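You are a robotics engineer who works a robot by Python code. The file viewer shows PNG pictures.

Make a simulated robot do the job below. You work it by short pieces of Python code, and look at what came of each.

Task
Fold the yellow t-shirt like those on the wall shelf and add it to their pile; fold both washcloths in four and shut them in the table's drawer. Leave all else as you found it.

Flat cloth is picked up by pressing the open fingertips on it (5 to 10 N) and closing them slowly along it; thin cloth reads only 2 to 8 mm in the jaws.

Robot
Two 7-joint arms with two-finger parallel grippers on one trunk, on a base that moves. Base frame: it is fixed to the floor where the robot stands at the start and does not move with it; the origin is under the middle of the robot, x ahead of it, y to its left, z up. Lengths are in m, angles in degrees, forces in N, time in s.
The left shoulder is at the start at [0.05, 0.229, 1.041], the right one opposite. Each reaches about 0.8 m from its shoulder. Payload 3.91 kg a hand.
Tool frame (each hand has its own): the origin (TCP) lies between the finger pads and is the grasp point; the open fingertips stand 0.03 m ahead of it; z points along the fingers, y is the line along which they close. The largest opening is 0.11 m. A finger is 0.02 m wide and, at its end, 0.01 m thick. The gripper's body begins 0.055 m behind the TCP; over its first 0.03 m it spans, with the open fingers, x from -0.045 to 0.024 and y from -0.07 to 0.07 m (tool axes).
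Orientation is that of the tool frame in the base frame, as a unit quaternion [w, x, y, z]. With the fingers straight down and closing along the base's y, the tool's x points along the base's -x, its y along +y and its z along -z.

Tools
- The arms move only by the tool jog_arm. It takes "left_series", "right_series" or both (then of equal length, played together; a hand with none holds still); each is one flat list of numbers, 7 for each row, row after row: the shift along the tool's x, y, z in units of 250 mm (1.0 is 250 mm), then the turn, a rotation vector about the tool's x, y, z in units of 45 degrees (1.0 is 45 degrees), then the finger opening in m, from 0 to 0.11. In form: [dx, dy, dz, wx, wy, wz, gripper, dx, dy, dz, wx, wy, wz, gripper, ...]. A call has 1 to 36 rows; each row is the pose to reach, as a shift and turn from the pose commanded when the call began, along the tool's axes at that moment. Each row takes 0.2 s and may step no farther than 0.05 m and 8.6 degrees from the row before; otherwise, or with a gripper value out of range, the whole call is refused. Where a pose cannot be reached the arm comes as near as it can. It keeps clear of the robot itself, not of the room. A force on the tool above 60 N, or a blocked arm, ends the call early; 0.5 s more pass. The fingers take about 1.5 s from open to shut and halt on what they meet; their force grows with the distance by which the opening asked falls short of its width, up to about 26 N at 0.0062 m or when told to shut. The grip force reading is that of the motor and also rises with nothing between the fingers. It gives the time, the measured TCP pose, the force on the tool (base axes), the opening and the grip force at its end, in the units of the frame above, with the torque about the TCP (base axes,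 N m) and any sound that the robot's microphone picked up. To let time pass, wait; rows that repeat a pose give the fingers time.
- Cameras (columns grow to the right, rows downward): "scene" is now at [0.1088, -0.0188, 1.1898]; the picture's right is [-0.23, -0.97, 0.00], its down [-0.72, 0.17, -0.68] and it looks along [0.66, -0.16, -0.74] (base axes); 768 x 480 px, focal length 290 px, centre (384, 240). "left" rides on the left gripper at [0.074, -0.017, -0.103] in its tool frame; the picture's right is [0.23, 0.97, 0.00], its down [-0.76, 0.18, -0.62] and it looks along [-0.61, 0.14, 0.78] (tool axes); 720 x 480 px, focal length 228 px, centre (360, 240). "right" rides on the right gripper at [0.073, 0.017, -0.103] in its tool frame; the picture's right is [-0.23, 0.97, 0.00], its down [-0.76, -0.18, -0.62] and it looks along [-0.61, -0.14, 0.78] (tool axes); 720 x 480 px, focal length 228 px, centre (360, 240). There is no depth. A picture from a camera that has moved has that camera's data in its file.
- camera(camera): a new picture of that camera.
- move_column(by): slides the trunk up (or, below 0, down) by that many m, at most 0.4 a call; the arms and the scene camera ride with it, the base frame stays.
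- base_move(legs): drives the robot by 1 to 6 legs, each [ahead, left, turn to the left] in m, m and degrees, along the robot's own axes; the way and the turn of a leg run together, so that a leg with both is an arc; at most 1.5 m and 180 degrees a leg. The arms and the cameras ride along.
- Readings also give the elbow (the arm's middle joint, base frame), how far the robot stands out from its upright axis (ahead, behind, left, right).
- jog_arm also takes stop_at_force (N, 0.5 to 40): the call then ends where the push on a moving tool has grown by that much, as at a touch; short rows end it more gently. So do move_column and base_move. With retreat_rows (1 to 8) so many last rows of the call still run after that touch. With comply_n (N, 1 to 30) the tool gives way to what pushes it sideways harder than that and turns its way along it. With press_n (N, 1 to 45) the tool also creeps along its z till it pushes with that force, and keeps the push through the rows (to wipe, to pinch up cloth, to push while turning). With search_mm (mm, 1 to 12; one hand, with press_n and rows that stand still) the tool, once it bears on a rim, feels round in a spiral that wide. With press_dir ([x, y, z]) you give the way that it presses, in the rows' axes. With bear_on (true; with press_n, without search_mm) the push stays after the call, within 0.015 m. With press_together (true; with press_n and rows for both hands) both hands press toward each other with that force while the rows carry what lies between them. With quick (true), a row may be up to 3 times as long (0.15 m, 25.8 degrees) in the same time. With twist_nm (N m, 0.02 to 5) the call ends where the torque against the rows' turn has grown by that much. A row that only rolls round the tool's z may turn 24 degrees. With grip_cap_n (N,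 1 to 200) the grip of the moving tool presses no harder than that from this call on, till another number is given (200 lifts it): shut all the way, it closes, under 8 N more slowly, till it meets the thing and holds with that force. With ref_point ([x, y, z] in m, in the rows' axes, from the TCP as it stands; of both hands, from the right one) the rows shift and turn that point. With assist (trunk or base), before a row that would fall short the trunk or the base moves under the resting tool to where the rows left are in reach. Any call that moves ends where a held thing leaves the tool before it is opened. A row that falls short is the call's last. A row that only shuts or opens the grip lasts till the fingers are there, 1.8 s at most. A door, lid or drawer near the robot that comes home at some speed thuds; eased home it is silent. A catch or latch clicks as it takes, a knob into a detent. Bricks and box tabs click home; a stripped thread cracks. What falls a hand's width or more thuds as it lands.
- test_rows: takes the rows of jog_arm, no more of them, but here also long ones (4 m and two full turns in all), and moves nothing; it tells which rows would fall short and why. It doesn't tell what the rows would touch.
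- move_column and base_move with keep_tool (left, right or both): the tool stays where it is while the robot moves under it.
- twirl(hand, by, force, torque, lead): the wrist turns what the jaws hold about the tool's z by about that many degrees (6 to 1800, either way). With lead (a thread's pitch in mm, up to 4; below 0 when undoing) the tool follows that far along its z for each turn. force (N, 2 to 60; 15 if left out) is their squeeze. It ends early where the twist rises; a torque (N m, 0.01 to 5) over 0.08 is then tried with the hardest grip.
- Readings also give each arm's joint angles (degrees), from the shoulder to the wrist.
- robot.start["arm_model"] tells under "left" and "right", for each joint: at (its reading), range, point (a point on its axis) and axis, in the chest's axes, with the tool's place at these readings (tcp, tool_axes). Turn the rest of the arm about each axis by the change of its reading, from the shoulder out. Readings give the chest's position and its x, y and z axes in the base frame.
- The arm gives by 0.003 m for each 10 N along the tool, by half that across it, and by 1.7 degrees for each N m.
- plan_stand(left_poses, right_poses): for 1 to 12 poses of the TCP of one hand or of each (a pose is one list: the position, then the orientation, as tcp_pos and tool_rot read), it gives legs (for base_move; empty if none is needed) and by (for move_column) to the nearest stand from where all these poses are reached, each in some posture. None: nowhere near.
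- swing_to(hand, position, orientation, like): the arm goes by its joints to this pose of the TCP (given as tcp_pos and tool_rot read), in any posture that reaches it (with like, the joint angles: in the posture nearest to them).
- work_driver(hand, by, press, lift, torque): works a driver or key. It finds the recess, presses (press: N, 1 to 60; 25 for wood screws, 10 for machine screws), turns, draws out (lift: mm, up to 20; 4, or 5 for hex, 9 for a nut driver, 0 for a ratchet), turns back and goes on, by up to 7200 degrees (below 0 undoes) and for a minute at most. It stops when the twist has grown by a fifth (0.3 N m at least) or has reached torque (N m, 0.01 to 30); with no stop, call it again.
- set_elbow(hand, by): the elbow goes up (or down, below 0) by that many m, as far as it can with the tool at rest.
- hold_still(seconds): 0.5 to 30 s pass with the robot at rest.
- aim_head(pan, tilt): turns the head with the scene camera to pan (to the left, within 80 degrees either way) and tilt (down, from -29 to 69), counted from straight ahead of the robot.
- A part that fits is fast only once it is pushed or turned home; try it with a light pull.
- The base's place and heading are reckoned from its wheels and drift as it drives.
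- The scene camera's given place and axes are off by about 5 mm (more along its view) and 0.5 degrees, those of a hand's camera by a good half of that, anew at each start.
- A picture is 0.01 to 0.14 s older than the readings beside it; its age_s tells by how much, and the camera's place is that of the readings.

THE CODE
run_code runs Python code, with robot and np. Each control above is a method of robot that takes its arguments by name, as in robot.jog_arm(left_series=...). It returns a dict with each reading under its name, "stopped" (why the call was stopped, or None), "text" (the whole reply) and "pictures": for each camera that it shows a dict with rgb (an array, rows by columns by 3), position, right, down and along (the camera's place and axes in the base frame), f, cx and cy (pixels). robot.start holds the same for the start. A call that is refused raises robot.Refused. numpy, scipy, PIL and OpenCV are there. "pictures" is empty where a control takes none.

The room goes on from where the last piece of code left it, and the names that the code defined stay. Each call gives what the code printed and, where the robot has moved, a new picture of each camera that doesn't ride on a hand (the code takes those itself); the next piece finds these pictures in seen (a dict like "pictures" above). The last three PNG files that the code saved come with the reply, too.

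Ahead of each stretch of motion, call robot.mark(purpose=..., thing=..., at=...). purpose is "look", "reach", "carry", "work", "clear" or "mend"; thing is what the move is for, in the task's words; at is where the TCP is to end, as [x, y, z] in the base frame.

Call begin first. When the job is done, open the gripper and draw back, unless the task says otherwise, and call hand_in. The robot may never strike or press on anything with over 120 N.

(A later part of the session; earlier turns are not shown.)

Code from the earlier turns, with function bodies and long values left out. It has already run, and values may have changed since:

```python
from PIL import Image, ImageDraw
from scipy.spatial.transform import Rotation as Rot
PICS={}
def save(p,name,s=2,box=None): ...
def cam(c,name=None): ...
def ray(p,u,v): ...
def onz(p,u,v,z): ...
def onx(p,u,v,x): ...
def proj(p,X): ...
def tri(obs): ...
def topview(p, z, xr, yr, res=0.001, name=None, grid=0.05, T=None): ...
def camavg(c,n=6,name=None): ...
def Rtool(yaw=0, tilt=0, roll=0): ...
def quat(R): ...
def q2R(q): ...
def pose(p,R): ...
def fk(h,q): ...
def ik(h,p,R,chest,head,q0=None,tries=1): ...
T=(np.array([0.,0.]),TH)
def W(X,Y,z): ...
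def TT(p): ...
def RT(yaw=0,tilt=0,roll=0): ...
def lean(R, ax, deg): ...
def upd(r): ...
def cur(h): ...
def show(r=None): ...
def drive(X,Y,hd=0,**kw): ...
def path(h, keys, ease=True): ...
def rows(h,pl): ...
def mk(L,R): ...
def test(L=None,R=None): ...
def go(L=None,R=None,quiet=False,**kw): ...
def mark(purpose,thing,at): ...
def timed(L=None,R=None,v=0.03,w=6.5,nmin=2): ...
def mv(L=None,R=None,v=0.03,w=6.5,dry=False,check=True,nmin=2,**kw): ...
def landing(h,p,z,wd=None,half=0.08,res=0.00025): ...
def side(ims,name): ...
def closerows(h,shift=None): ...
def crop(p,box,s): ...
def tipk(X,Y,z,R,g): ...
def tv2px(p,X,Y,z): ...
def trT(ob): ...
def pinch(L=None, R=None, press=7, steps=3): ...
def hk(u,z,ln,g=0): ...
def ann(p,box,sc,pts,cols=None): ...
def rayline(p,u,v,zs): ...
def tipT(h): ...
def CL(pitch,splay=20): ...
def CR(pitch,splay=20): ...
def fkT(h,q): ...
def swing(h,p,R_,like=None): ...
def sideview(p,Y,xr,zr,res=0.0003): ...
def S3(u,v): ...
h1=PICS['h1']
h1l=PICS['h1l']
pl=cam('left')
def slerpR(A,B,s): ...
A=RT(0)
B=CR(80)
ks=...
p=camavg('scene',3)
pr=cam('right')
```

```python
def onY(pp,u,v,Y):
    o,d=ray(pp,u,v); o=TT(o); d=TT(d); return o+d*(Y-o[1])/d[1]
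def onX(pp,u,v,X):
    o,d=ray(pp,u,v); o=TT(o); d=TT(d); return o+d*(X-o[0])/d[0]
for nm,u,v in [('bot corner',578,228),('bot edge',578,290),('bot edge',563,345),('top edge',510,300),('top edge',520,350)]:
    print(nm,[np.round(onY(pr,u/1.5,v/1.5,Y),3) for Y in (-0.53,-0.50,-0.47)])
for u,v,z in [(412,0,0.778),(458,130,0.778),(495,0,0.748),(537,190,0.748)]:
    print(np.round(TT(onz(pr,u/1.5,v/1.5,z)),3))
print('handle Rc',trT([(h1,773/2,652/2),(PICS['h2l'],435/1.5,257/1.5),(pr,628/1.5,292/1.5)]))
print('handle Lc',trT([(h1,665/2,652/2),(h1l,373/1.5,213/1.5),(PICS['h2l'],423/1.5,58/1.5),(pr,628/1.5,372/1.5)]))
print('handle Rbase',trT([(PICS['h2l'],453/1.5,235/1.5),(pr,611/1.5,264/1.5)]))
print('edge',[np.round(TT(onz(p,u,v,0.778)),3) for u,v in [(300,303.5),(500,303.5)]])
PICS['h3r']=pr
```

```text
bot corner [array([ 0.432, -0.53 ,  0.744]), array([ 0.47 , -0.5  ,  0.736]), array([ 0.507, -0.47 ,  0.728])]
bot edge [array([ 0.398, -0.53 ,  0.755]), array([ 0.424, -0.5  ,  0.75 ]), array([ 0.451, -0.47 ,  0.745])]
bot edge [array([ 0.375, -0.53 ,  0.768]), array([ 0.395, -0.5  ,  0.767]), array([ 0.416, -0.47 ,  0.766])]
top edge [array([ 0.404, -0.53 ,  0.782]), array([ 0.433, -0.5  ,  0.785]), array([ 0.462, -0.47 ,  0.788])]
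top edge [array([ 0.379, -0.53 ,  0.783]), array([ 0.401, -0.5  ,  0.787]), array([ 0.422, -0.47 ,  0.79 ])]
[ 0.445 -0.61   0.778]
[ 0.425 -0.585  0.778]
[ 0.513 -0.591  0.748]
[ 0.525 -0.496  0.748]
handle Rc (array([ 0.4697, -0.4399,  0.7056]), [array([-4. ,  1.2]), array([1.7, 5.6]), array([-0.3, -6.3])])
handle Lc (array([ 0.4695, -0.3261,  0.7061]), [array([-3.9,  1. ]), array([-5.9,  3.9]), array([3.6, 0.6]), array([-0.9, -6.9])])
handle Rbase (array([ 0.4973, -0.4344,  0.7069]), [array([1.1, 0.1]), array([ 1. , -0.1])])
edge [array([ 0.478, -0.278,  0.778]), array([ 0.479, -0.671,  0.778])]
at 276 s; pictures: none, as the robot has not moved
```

```python
mark('reach','yellow t-shirt',tipk(0.464,-0.497,0.79,CR(80),0)[0])
r=mv(None,[tipk(0.461,-0.498,0.772,CR(80),0.085)],v=0.018)
ks=[tipk(0.461+0.003*s,-0.498+0.001*s,0.772+0.018*s,CR(80),float(g)) for s,g in [(0.17,0.07),(0.35,0.056),(0.55,0.042),(0.75,0.028),(0.9,0.016),(1,0.0),(1,0)]]
r=go(None,ks)
p=camavg('scene',3); save(p,'s',3,(280,200,520,360)); pr=cam('right'); save(pr,'r',1.5)
```

```text
left T [ 0.4364 -0.3887  0.7942] z [ 0.92 -0.34 -0.16] y [0.17 0.   0.98] F [ 1.   2.7 -2.5] w 0.0086 gf 10.3 q [  51.   38. -108.  118.  -45.  -71.   18.] elb [ 0.27 -0.04  0.93]
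right T [ 0.4335 -0.5081  0.777 ] z [ 0.93  0.34 -0.16] y [-0.17 -0.   -0.99] F [0.  0.5 0.5] w 0.0859 gf 0.0 q [  62.   33. -124.  116.  -43.  -80.   30.] elb [ 0.31 -0.83  0.96]
t 277.7 chest [ 0.021 -0.444  1.095] head 0.2 []
left T [ 0.4364 -0.3889  0.794 ] z [ 0.92 -0.34 -0.16] y [0.17 0.   0.98] F [ 1.   2.5 -2.5] w 0.0086 gf 10.2 q [  51.   38. -108.  118.  -45.  -71.   18.] elb [ 0.27 -0.04  0.93]
right T [ 0.4358 -0.5076  0.7951] z [ 0.92  0.35 -0.16] y [-0.18  0.01 -0.98] F [-0.2  0.6  0.1] w 0.0089 gf 26.2 q [  64.   34. -123.  119.  -41.  -79.   28.] elb [ 0.31 -0.83  0.97]
t 279.9 chest [ 0.021 -0.444  1.095] head 0.2 []
at 281 s; pictures: scene, s.png, r.png
```

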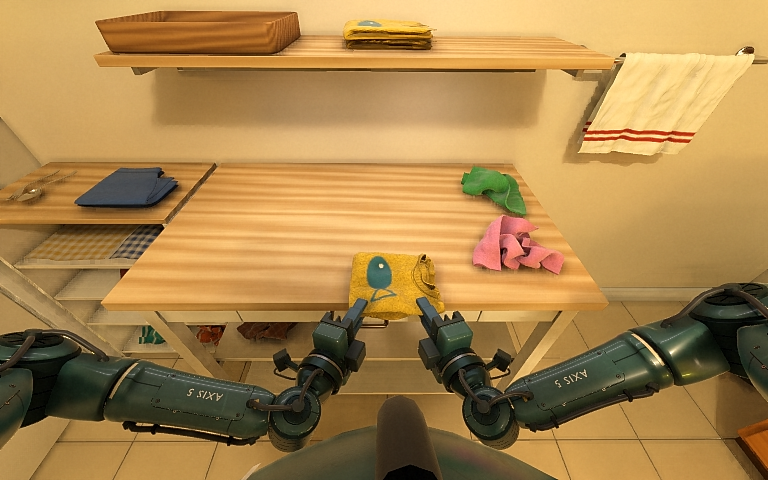

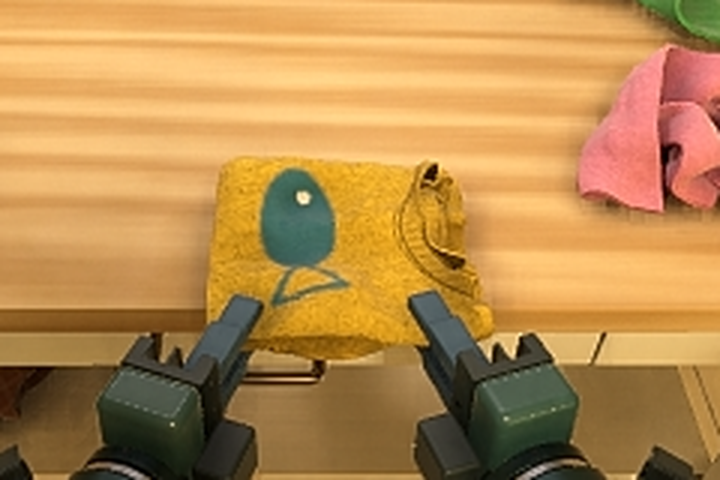

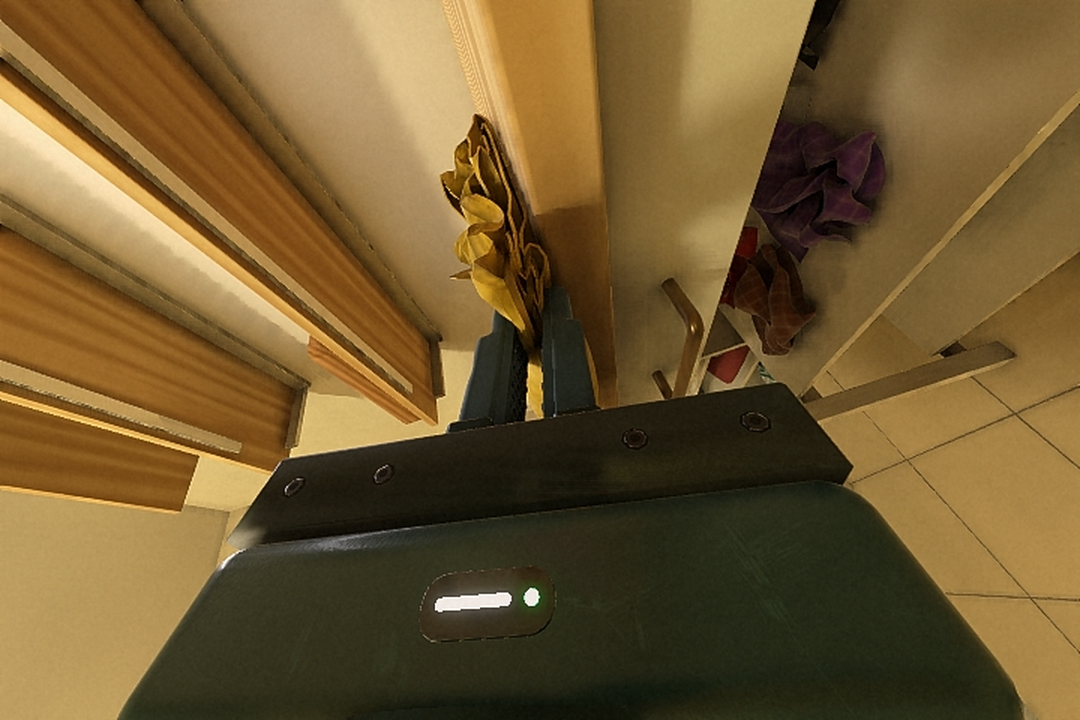

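```python
YL,YR=-0.398,-0.498
def both(X,z,pitch,g=0.0,dY=0,sp=20): return tipk(X,YL+dY,z,CL(pitch,sp),g),tipk(X,YR+dY,z,CR(pitch,sp),g)
def mvb(ks,**kw):
    a=[both(*k) for k in ks]; return mv([x[0] for x in a],[x[1] for x in a],**kw)
mark('carry','yellow t-shirt',W(0.85,-0.448,1.22))
r=mvb([(0.472,0.83,74),(0.505,0.885,62),(0.535,0.97,55),(0.61,1.15,55)],v=[0.015,0.02,0.025,0.03])
p=camavg('scene',3); save(p,'s',2); pr=cam('right'); pl=cam('left'); side([pl['rgb'],pr['rgb']],'lr')
```

```text
left T [ 0.5866 -0.3895  1.167 ] z [ 0.77 -0.34 -0.54] y [0.57 0.   0.82] F [ 0.3  2.1 -2.9] w 0.0084 gf 9.9 q [105.  33. -76. 100.  65. -68. -28.] elb [ 0.33 -0.06  1.17]
right T [ 0.5876 -0.5076  1.1662] z [ 0.77  0.34 -0.53] y [-0.57  0.   -0.82] F [-0.1  0.2 -0.2] w 0.0084 gf 26.2 q [120.  35. -96. 101.  73. -56. -23.] elb [ 0.3  -0.84  1.22]
t 285.1 chest [ 0.022 -0.444  1.094] head 0.2 []
Traceback (most recent call last):
  File "code96", line 7, in <module>
    p=camavg('scene',3); save(p,'s',2); pr=cam('right'); pl=cam('left'); side([pl['rgb'],pr['rgb']],'lr')
                                                                         ~~~~^^^^^^^^^^^^^^^^^^^^^^^^^^^^
  File "code15", line 16, in side
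    Wd=sum(i.width for i in ims); H=max(i.height for i in ims); o=Image.new('RGB',(Wd,H)); x=0
  File "code15", line 16, in <genexpr>
    Wd=sum(i.width for i in ims); H=max(i.height for i in ims); o=Image.new('RGB',(Wd,H)); x=0
           ^^^^^^^
AttributeError: 'numpy.ndarray' object has no attribute 'width'
at 286 s; pictures: scene, s.png
```

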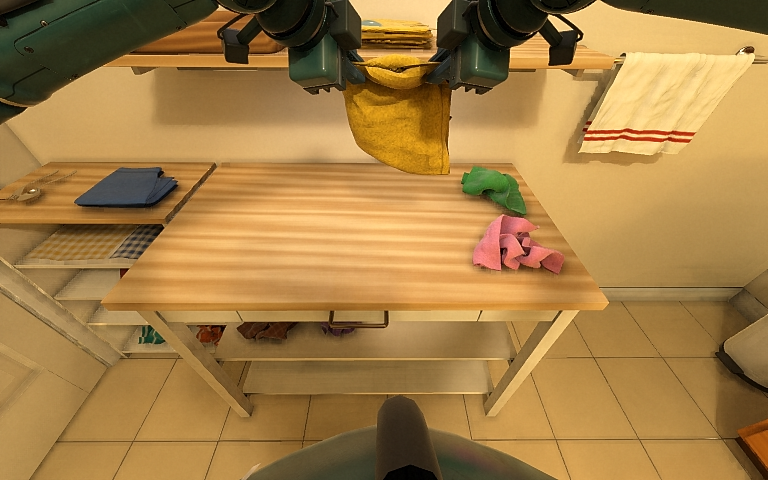

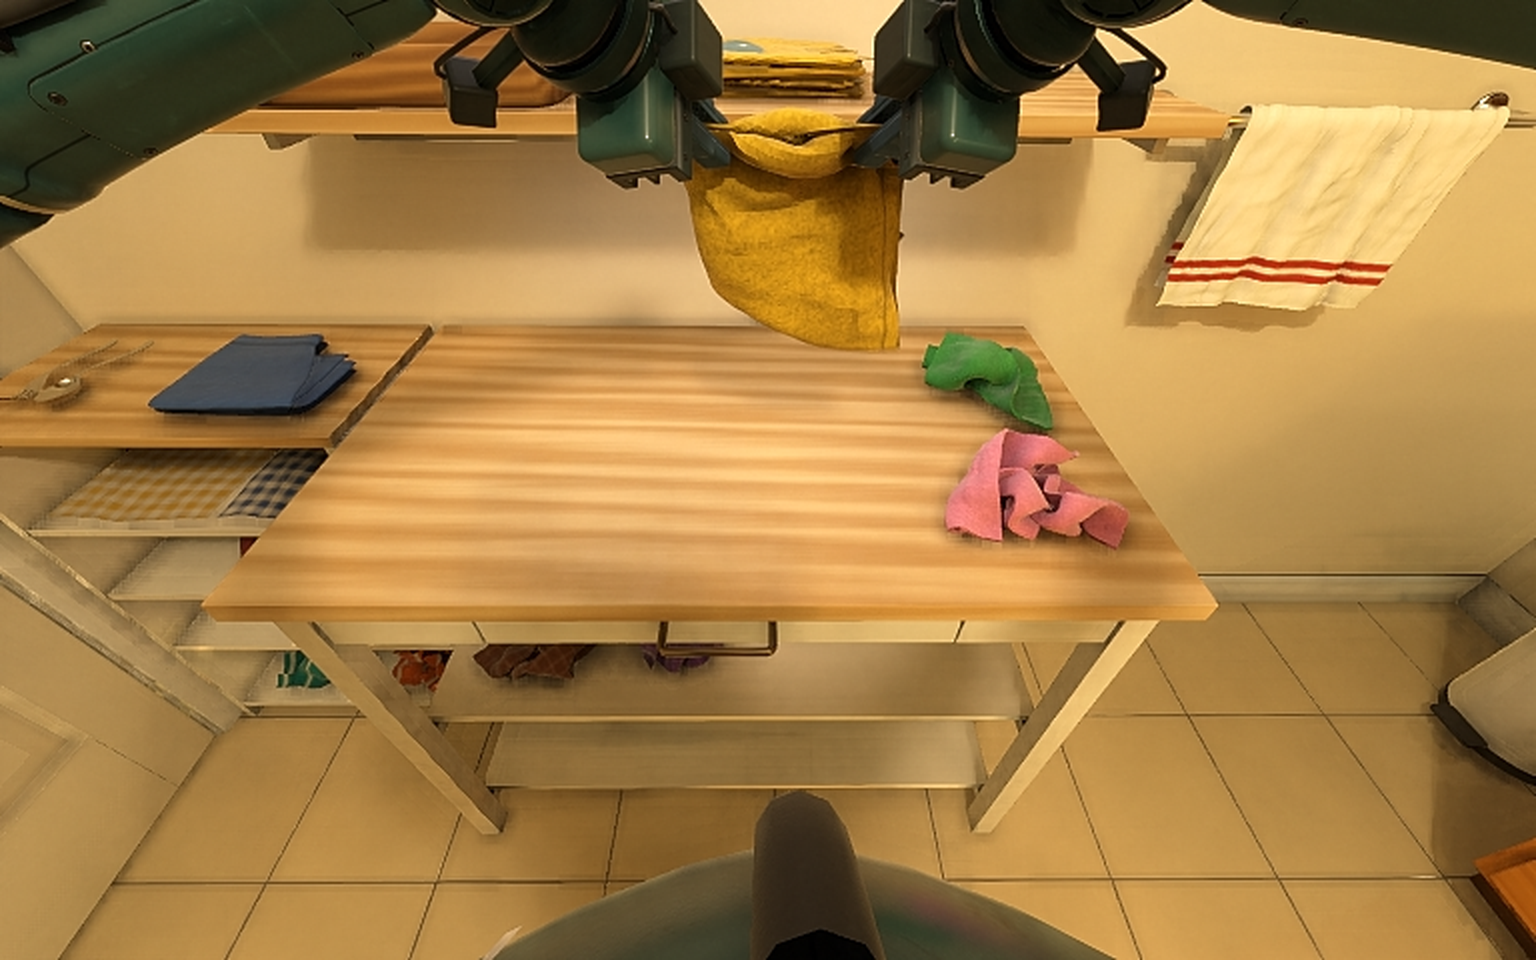

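```python
save(pl,'l',1.5); save(pr,'r',1.5); PICS['free']=p
side([sideview(pl,-0.37,(0.52,0.76),(0.98,1.2),0.0004),sideview(pr,-0.53,(0.52,0.76),(0.98,1.2),0.0004)],'sv')
```

```text
at 286 s; pictures: l.png, r.png, sv.png
```

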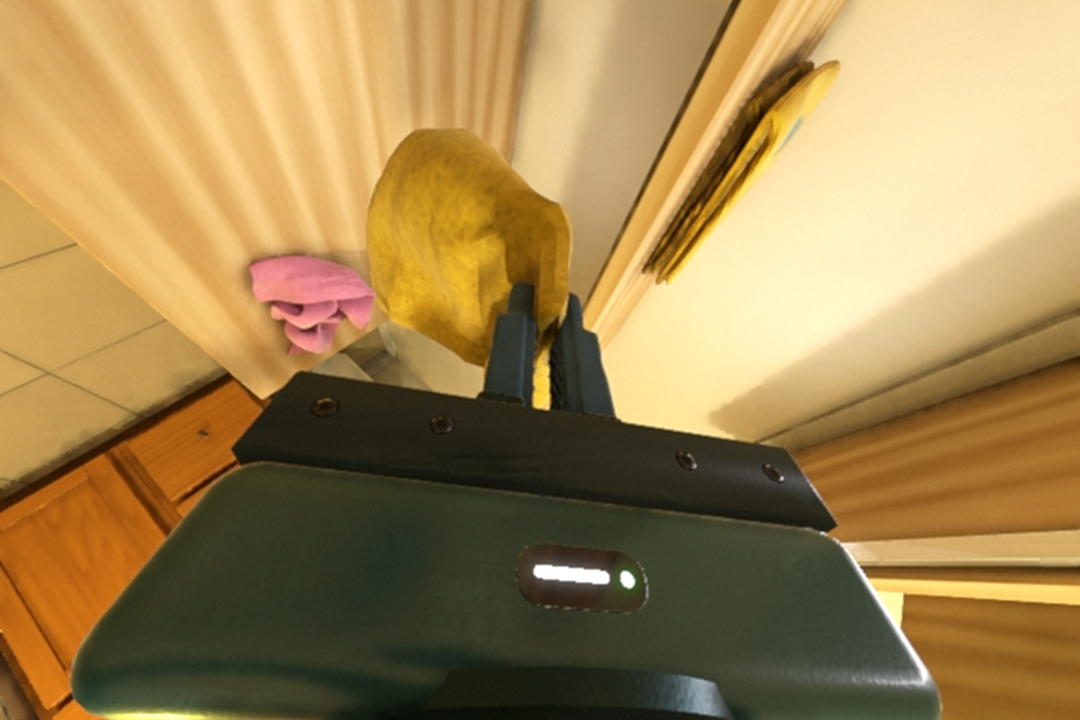

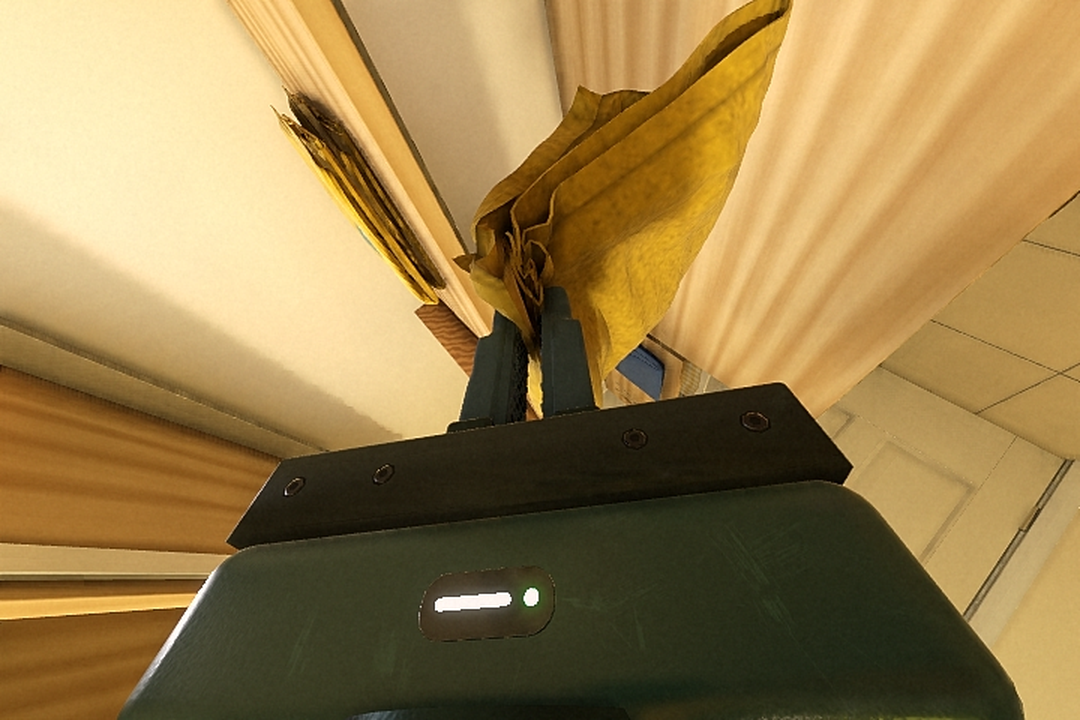

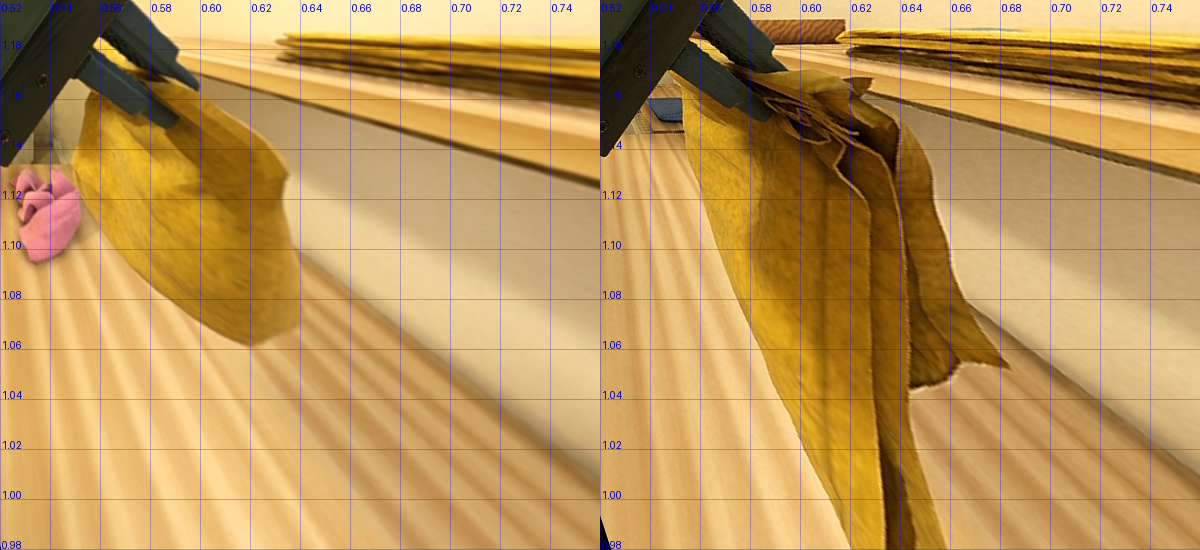

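```python
print('hem corner',trT([(p,897/2,349/2),(pr,792/1.5,0/1.5)]))
print('shoulder tip',trT([(p,903/2,235/2),(pr,580/1.5,87/1.5)]))
print('fold bottom',trT([(p,714/2,286/2),(pl,425/1.5,130/1.5)]))
for u,v in [(714,286),(760,322),(810,346),(897,349)]:
    print(np.round(onX(p,u/2,v/2,0.635),3))
print('upper back',np.round(onX(pl,1000/1.5,378/1.5,1.07),3),np.round(onX(pr,100/1.5,395/1.5,1.07),3))
zb=onX(pl,1000/1.5,378/1.5,1.07)[2]
print('upper front',np.round(TT(onz(pl,1000/1.5,577/1.5,zb)),3),np.round(TT(onz(pr,100/1.5,594/1.5,zb)),3))
print(tipT('left'),tipT('right'))
```

```text
hem corner (array([ 0.6102, -0.5534,  0.9935]), [array([-3.3, -2.8]), array([ 14.1, -16.7])])
shoulder tip (array([ 0.6398, -0.5532,  1.0837]), [array([-1.5, -3. ]), array([ 7.1, -8.7])])
fold bottom (array([ 0.6516, -0.3929,  1.0289]), [array([-0. ,  0.1]), array([0.2, 0.2])])
[ 0.635 -0.395  1.036]
[ 0.635 -0.435  1.002]
[ 0.635 -0.483  0.977]
[ 0.635 -0.566  0.974]
upper back [ 1.07  -0.524  1.555] [ 1.07  -0.343  1.568]
upper front [ 0.804 -0.54   1.555] [ 0.789 -0.343  1.555]
[ 0.6097 -0.3997  1.1509] [ 0.6108 -0.4974  1.1502]
at 286 s; pictures: none, as the robot has not moved
```

```python
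mark('carry','yellow t-shirt',W(0.78,-0.448,1.39))
r=upd(robot.aim_head(pan=0,tilt=22))
r=upd(robot.move_column(by=0.18)); show(r)
zt=tipT('left')[2]; print(tipT('left'),tipT('right'))
p=camavg('scene',3); save(p,'s',2); PICS['up0']=p
```

```text
left T [ 0.5869 -0.3896  1.3459] z [ 0.77 -0.34 -0.54] y [0.57 0.   0.82] F [ 1.   2.  -2.9] w 0.0084 gf 9.3 q [105.  33. -77. 100.  65. -68. -28.] elb [ 0.33 -0.06  1.35]
right T [ 0.5884 -0.5083  1.345 ] z [ 0.77  0.34 -0.54] y [-0.58  0.   -0.82] F [0.  0.2 0.1] w 0.0084 gf 26.3 q [120.  35. -96. 100.  74. -56. -24.] elb [ 0.3  -0.84  1.4 ]
t 290.1 chest [ 0.022 -0.444  1.273] head 0.2 []
[ 0.6101 -0.3998  1.3298] [ 0.6114 -0.4981  1.3287]
at 291 s; pictures: scene, s.png
```

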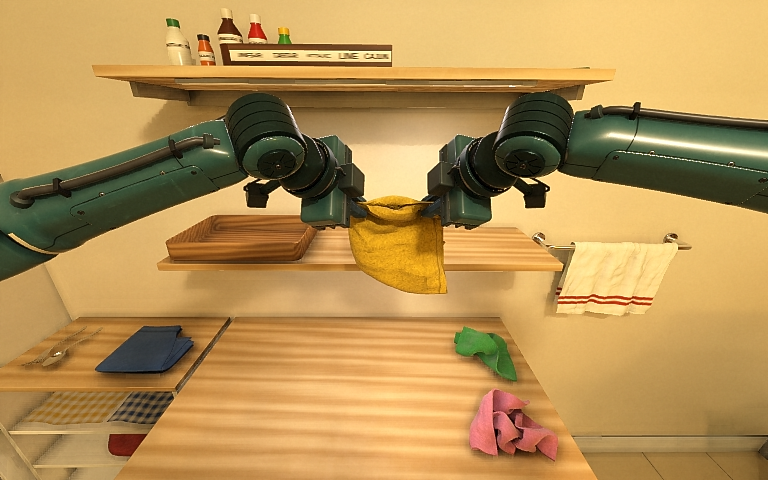

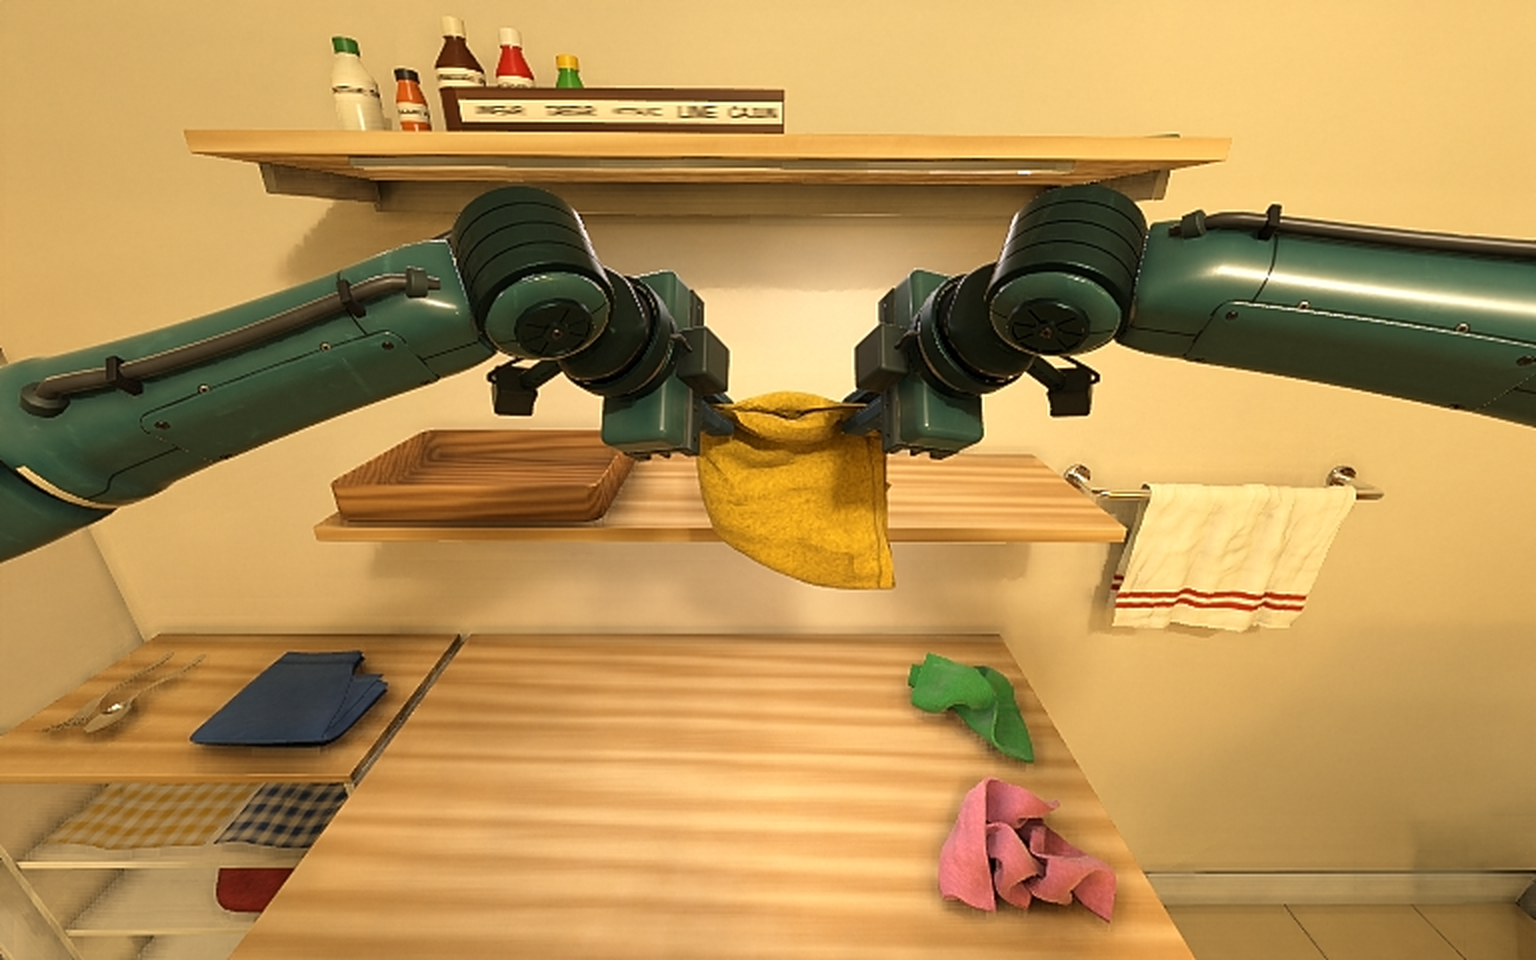

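```python
pl=cam('left'); pr=cam('right'); save(pl,'l',1.5); save(pr,'r',1.5)
print('tray RF top',trT([(h1,546/2,51/2),(p,590/2,487/2)]))
print('tray RF bottom',trT([(h1,556/2,105/2),(p,600/2,520/2)]))
print('tray LF top',trT([(h1,191/2,43/2),(p,332/2,484/2)]))
print('shelf L corner',trT([(h1,187/2,110/2),(p,315/2,526/2)]),'R',trT([(h1,1228/2,117/2),(p,1126/2,528/2)]))
print('upper front bottom',np.round(onX(p,700/2,156/2,0.787),3),'bar',np.round(onX(p,700/2,171/2,0.83),3),'rail',np.round(onX(p,700/2,213/2,1.05),3))
print('tray RR top',np.round(TT(onz(h1,597/2,22/2,1.2)),3))
```

```text
tray RF top (array([ 0.8055, -0.2291,  1.1887]), [array([-3.3, -0.2]), array([ 2.5, -0.1])])
tray RF bottom (array([ 0.799 , -0.2343,  1.1466]), [array([-0.9, -0. ]), array([ 0.7, -0. ])])
tray LF top (array([0.7989, 0.0881, 1.1948]), [array([-0.5, -0. ]), array([ 0.4, -0. ])])
shelf L corner (array([0.785 , 0.1141, 1.1446]), [array([-0., -0.]), array([0., 0.])]) R (array([ 0.7953, -0.8893,  1.1377]), [array([-0.7, -0.1]), array([0.5, 0.1])])
upper front bottom [ 0.787 -0.376  1.545] bar [ 0.83  -0.371  1.536] rail [ 1.05  -0.345  1.507]
tray RR top [ 0.96  -0.251  1.2  ]
at 291 s; pictures: l.png, r.png
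```

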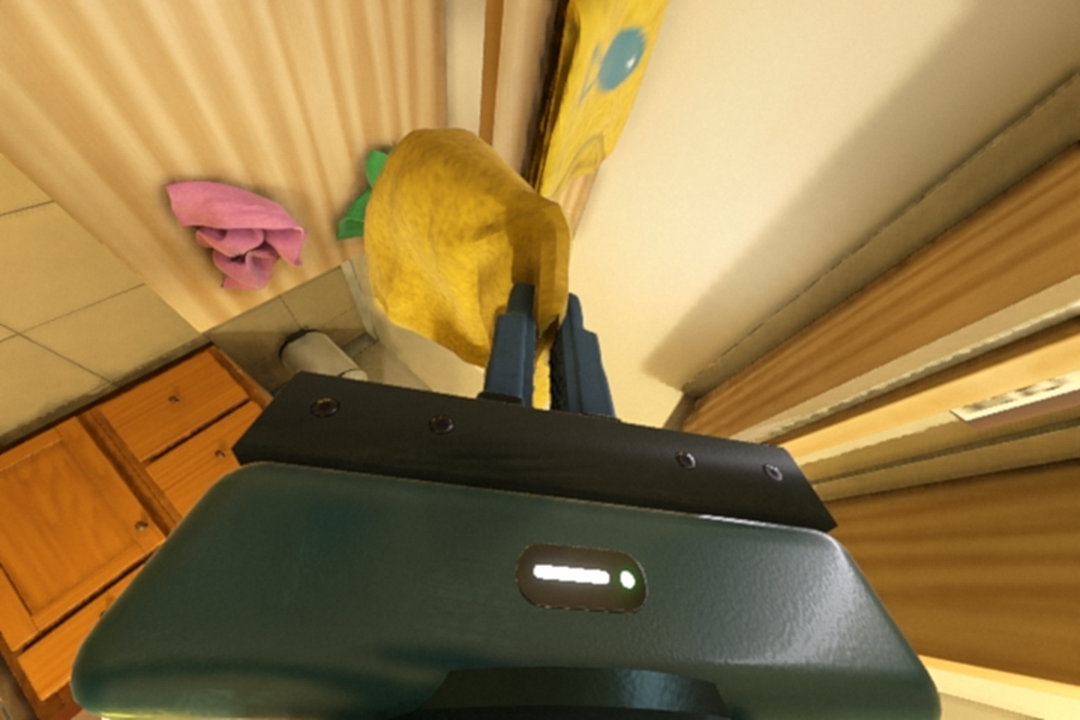

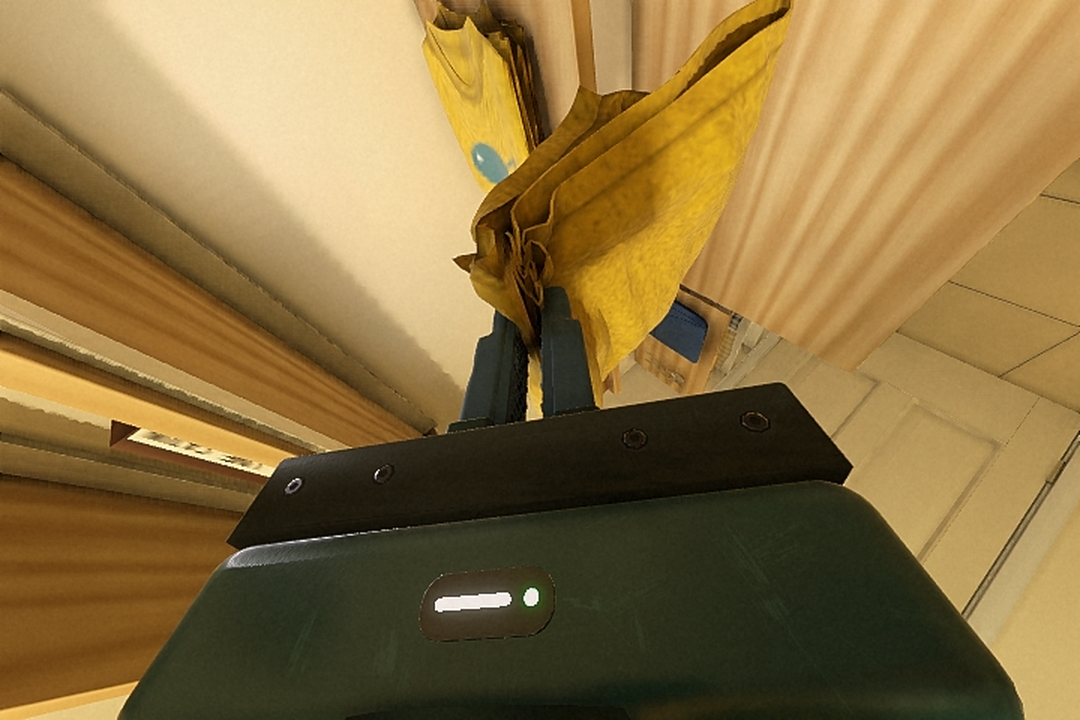

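```python
r=drive(0.195,-0.444,0); show(r)
print(tipT('left'),tipT('right'))
YL,YR=tipT('left')[1],tipT('right')[1]
r=mvb([(0.80,1.362,55),(0.86,1.368,55)],v=0.02)
p=camavg('scene',3); save(p,'s',3,(250,150,550,380)); pl=cam('left'); pr=cam('right'); save(pl,'l',1.5); save(pr,'r',1.5)
```

```text
left T [ 0.7607 -0.39    1.3461] z [ 0.77 -0.34 -0.54] y [0.57 0.   0.82] F [ 0.4  2.  -2.7] w 0.0084 gf 9.8 q [105.  33. -77. 100.  65. -68. -28.] elb [ 0.51 -0.06  1.35]
right T [ 0.7621 -0.5082  1.3453] z [ 0.77  0.34 -0.54] y [-0.58  0.   -0.82] F [ 0.   0.2 -0.2] w 0.0084 gf 26.1 q [120.  35. -96. 100.  74. -56. -24.] elb [ 0.48 -0.83  1.4 ]
t 292.9 chest [ 0.195 -0.444  1.273] head 0.1 []
[ 0.7839 -0.4003  1.33  ] [ 0.7852 -0.498   1.329 ]
left T [ 0.8359 -0.3901  1.3841] z [ 0.77 -0.34 -0.54] y [0.57 0.   0.82] F [ 0.5  1.5 -2.4] w 0.0084 gf 9.1 q [106.  23. -75.  76.  70. -65. -44.] elb [ 0.52 -0.11  1.36]
right T [ 0.8361 -0.5082  1.3844] z [ 0.77  0.34 -0.54] y [-0.57 -0.   -0.82] F [-0.1  0.2  0. ] w 0.0084 gf 26.2 q [118.  26. -94.  77.  83. -54. -41.] elb [ 0.5  -0.79  1.41]
t 295.0 chest [ 0.195 -0.444  1.273] head 0.1 []
at 296 s; pictures: scene, s.png, l.png, r.png
```

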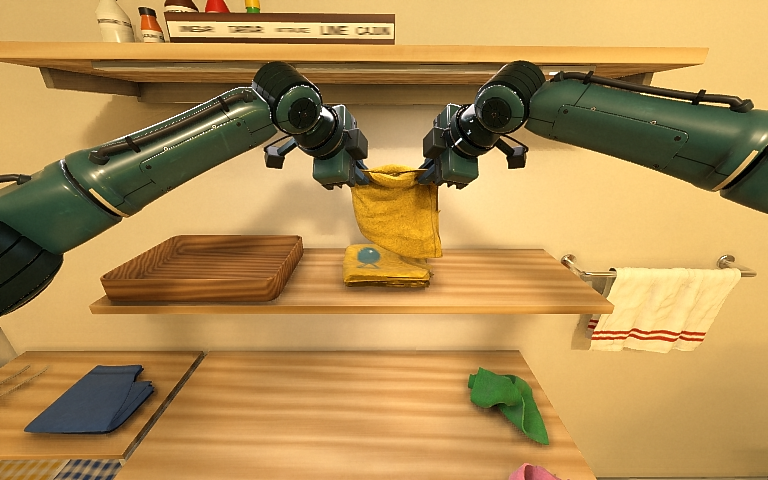

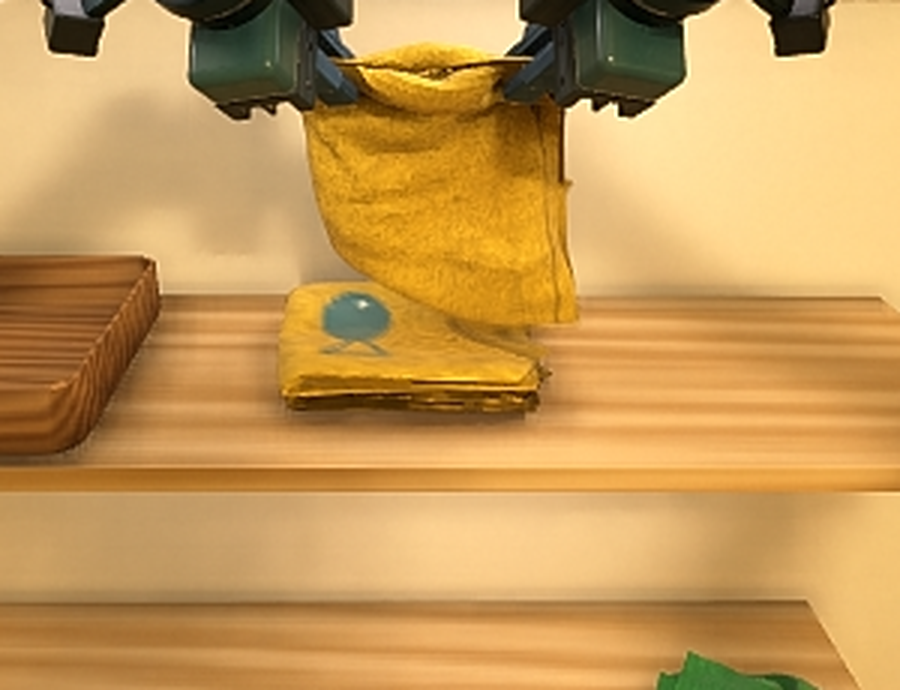

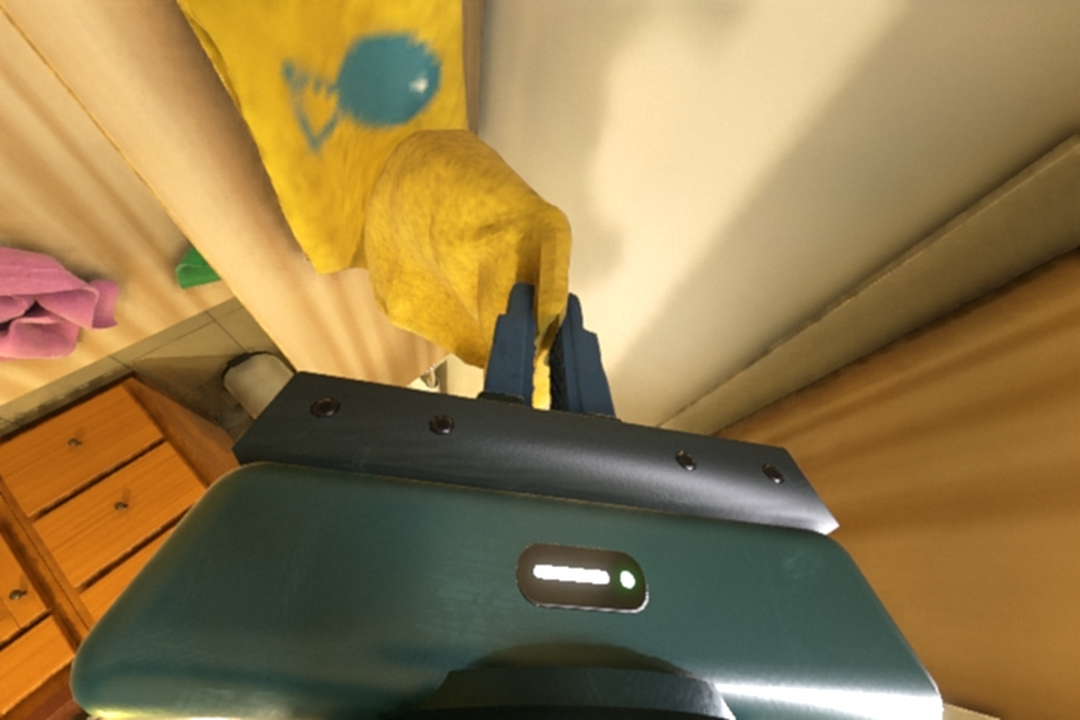

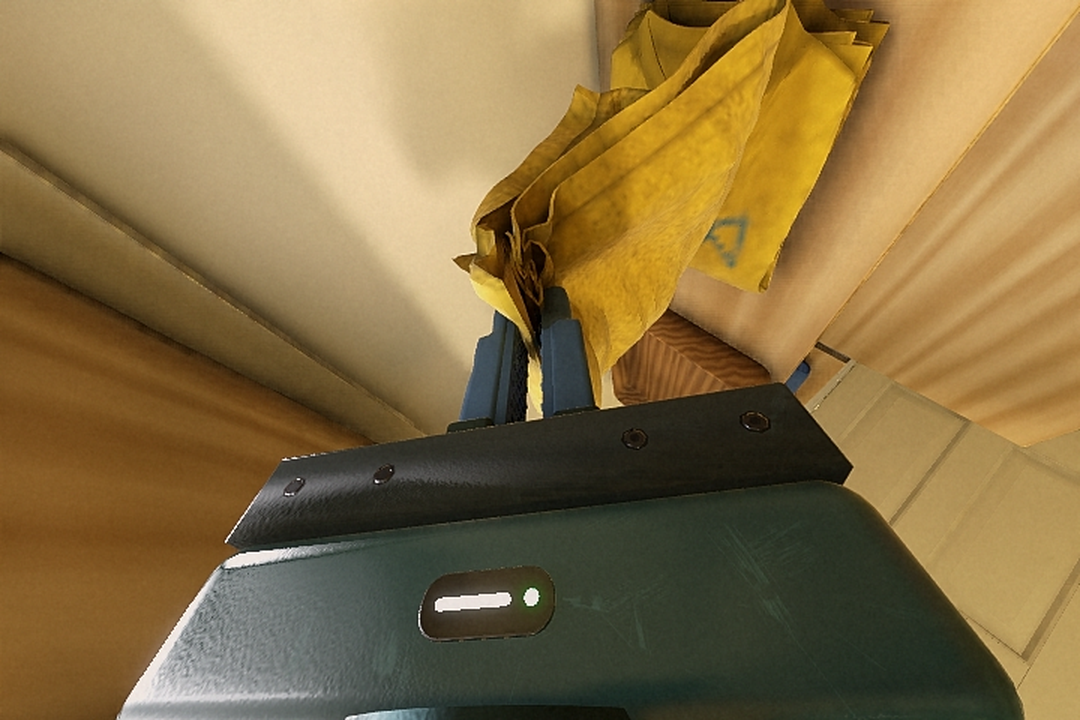

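```python
def S(u,v): return (p,250+u/3,150+v/3)
L_=lambda u,v:(pl,u/1.5,v/1.5); R_=lambda u,v:(pr,u/1.5,v/1.5)
print('eye',trT([S(362,304),L_(420,85)]))
print('tail L',trT([S(324,351),L_(288,64),R_(731,267)]))
print('tail R',trT([S(388,353),L_(315,152),R_(743,217)]))
print('tail L lr',trT([L_(288,64),R_(731,267)]))
print('tail R lr',trT([L_(315,152),R_(743,217)]))
print('near R',trT([L_(322,273),R_(872,47)]))
print('hem corner',trT([S(577,322),R_(792,0)]))
a=topview(p,1.18,(0.78,1.08),(-0.62,-0.3),0.0007,None,0.05,T)
ims=[]
for q in (p,pl,pr):
    topview(q,1.18,(0.78,1.08),(-0.62,-0.3),0.0007,'tmp',0.05,T); ims.append(Image.open('tmp.png').copy())
side(ims,'tv')
```

```text
eye (array([ 0.9575, -0.4099,  1.1767]), [array([-0.3,  0.3]), array([0.7, 1. ])])
tail L (array([ 0.8632, -0.3835,  1.1875]), [array([-2.4, -1.6]), array([-3.5,  3.1]), array([ 0.7, -3.8])])
tail R (array([ 0.8659, -0.4286,  1.1845]), [array([-2.1, -1.6]), array([-0.6,  1.4]), array([ 3.2, -4.2])])
tail L lr (array([ 0.863 , -0.3803,  1.1909]), [array([-2.8, -0.1]), array([-1.6, -0.3])])
tail R lr (array([ 0.8657, -0.4255,  1.1879]), [array([ 0.5, -0. ]), array([0.4, 0. ])])
near R (array([ 0.8416, -0.5216,  1.1785]), [array([-1.9,  0.5]), array([-3.9,  0.1])])
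hem corner (array([ 0.8593, -0.5552,  1.2135]), [array([-3.4, -2.4]), array([ 14.5, -18.6])])
at 296 s; pictures: tmp.png, tv.png
```

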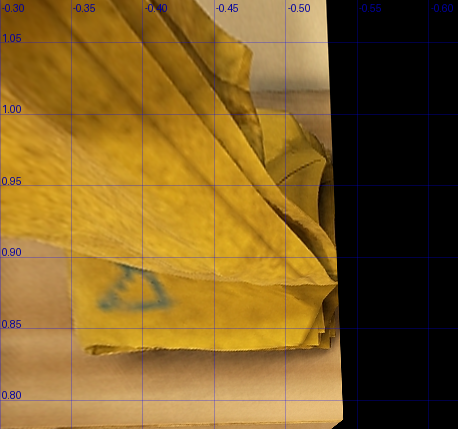

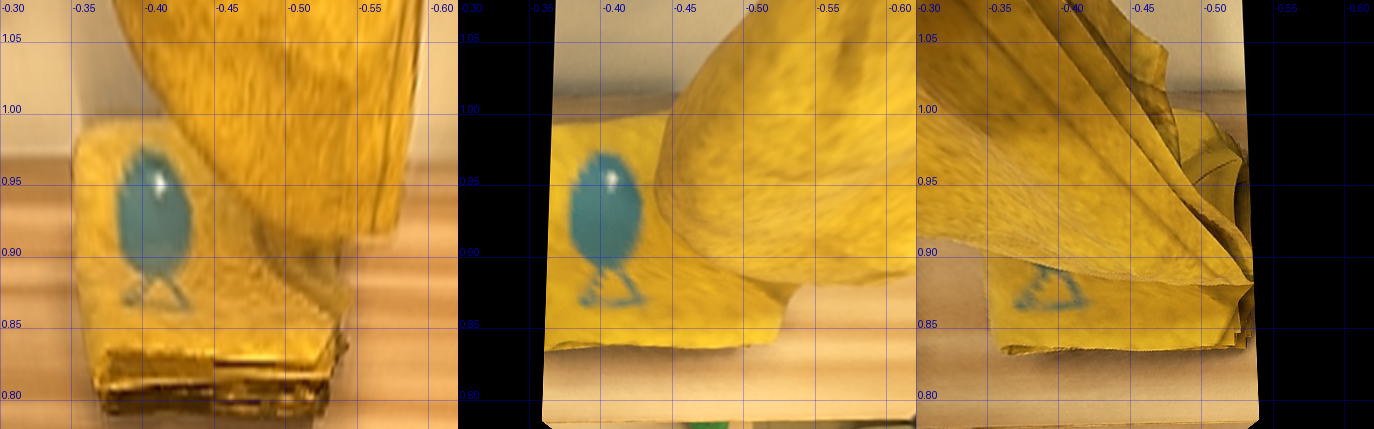

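```python
YL+=0.012; YR+=0.012
mark('carry','yellow t-shirt',both(0.868,1.20,64)[1][0])
r=mvb([(0.885,1.345,55),(0.93,1.322,54),(0.962,1.303,52)],v=0.012)
p=camavg('scene',3); save(p,'s',3,(250,150,550,380)); pl=cam('left'); pr=cam('right'); save(pl,'l',1.5); save(pr,'r',1.5)
```

```text
left T [ 0.9398 -0.3786  1.3199] z [ 0.74 -0.35 -0.58] y [ 0.62 -0.    0.79] F [ 0.3  1.9 -1.6] w 0.0084 gf 10.0 q [100.  10. -72.  41.  75. -56. -67.] elb [ 0.55 -0.18  1.33]
right T [ 0.9396 -0.4959  1.3198] z [ 0.74  0.35 -0.58] y [-0.62  0.01 -0.79] F [0.  0.1 0. ] w 0.0084 gf 26.4 q [105.   9. -89.  41.  89. -50. -65.] elb [ 0.54 -0.7   1.35]
t 299.1 chest [ 0.195 -0.444  1.273] head 0.1 []
at 299 s; pictures: scene, s.png, l.png, r.png
```

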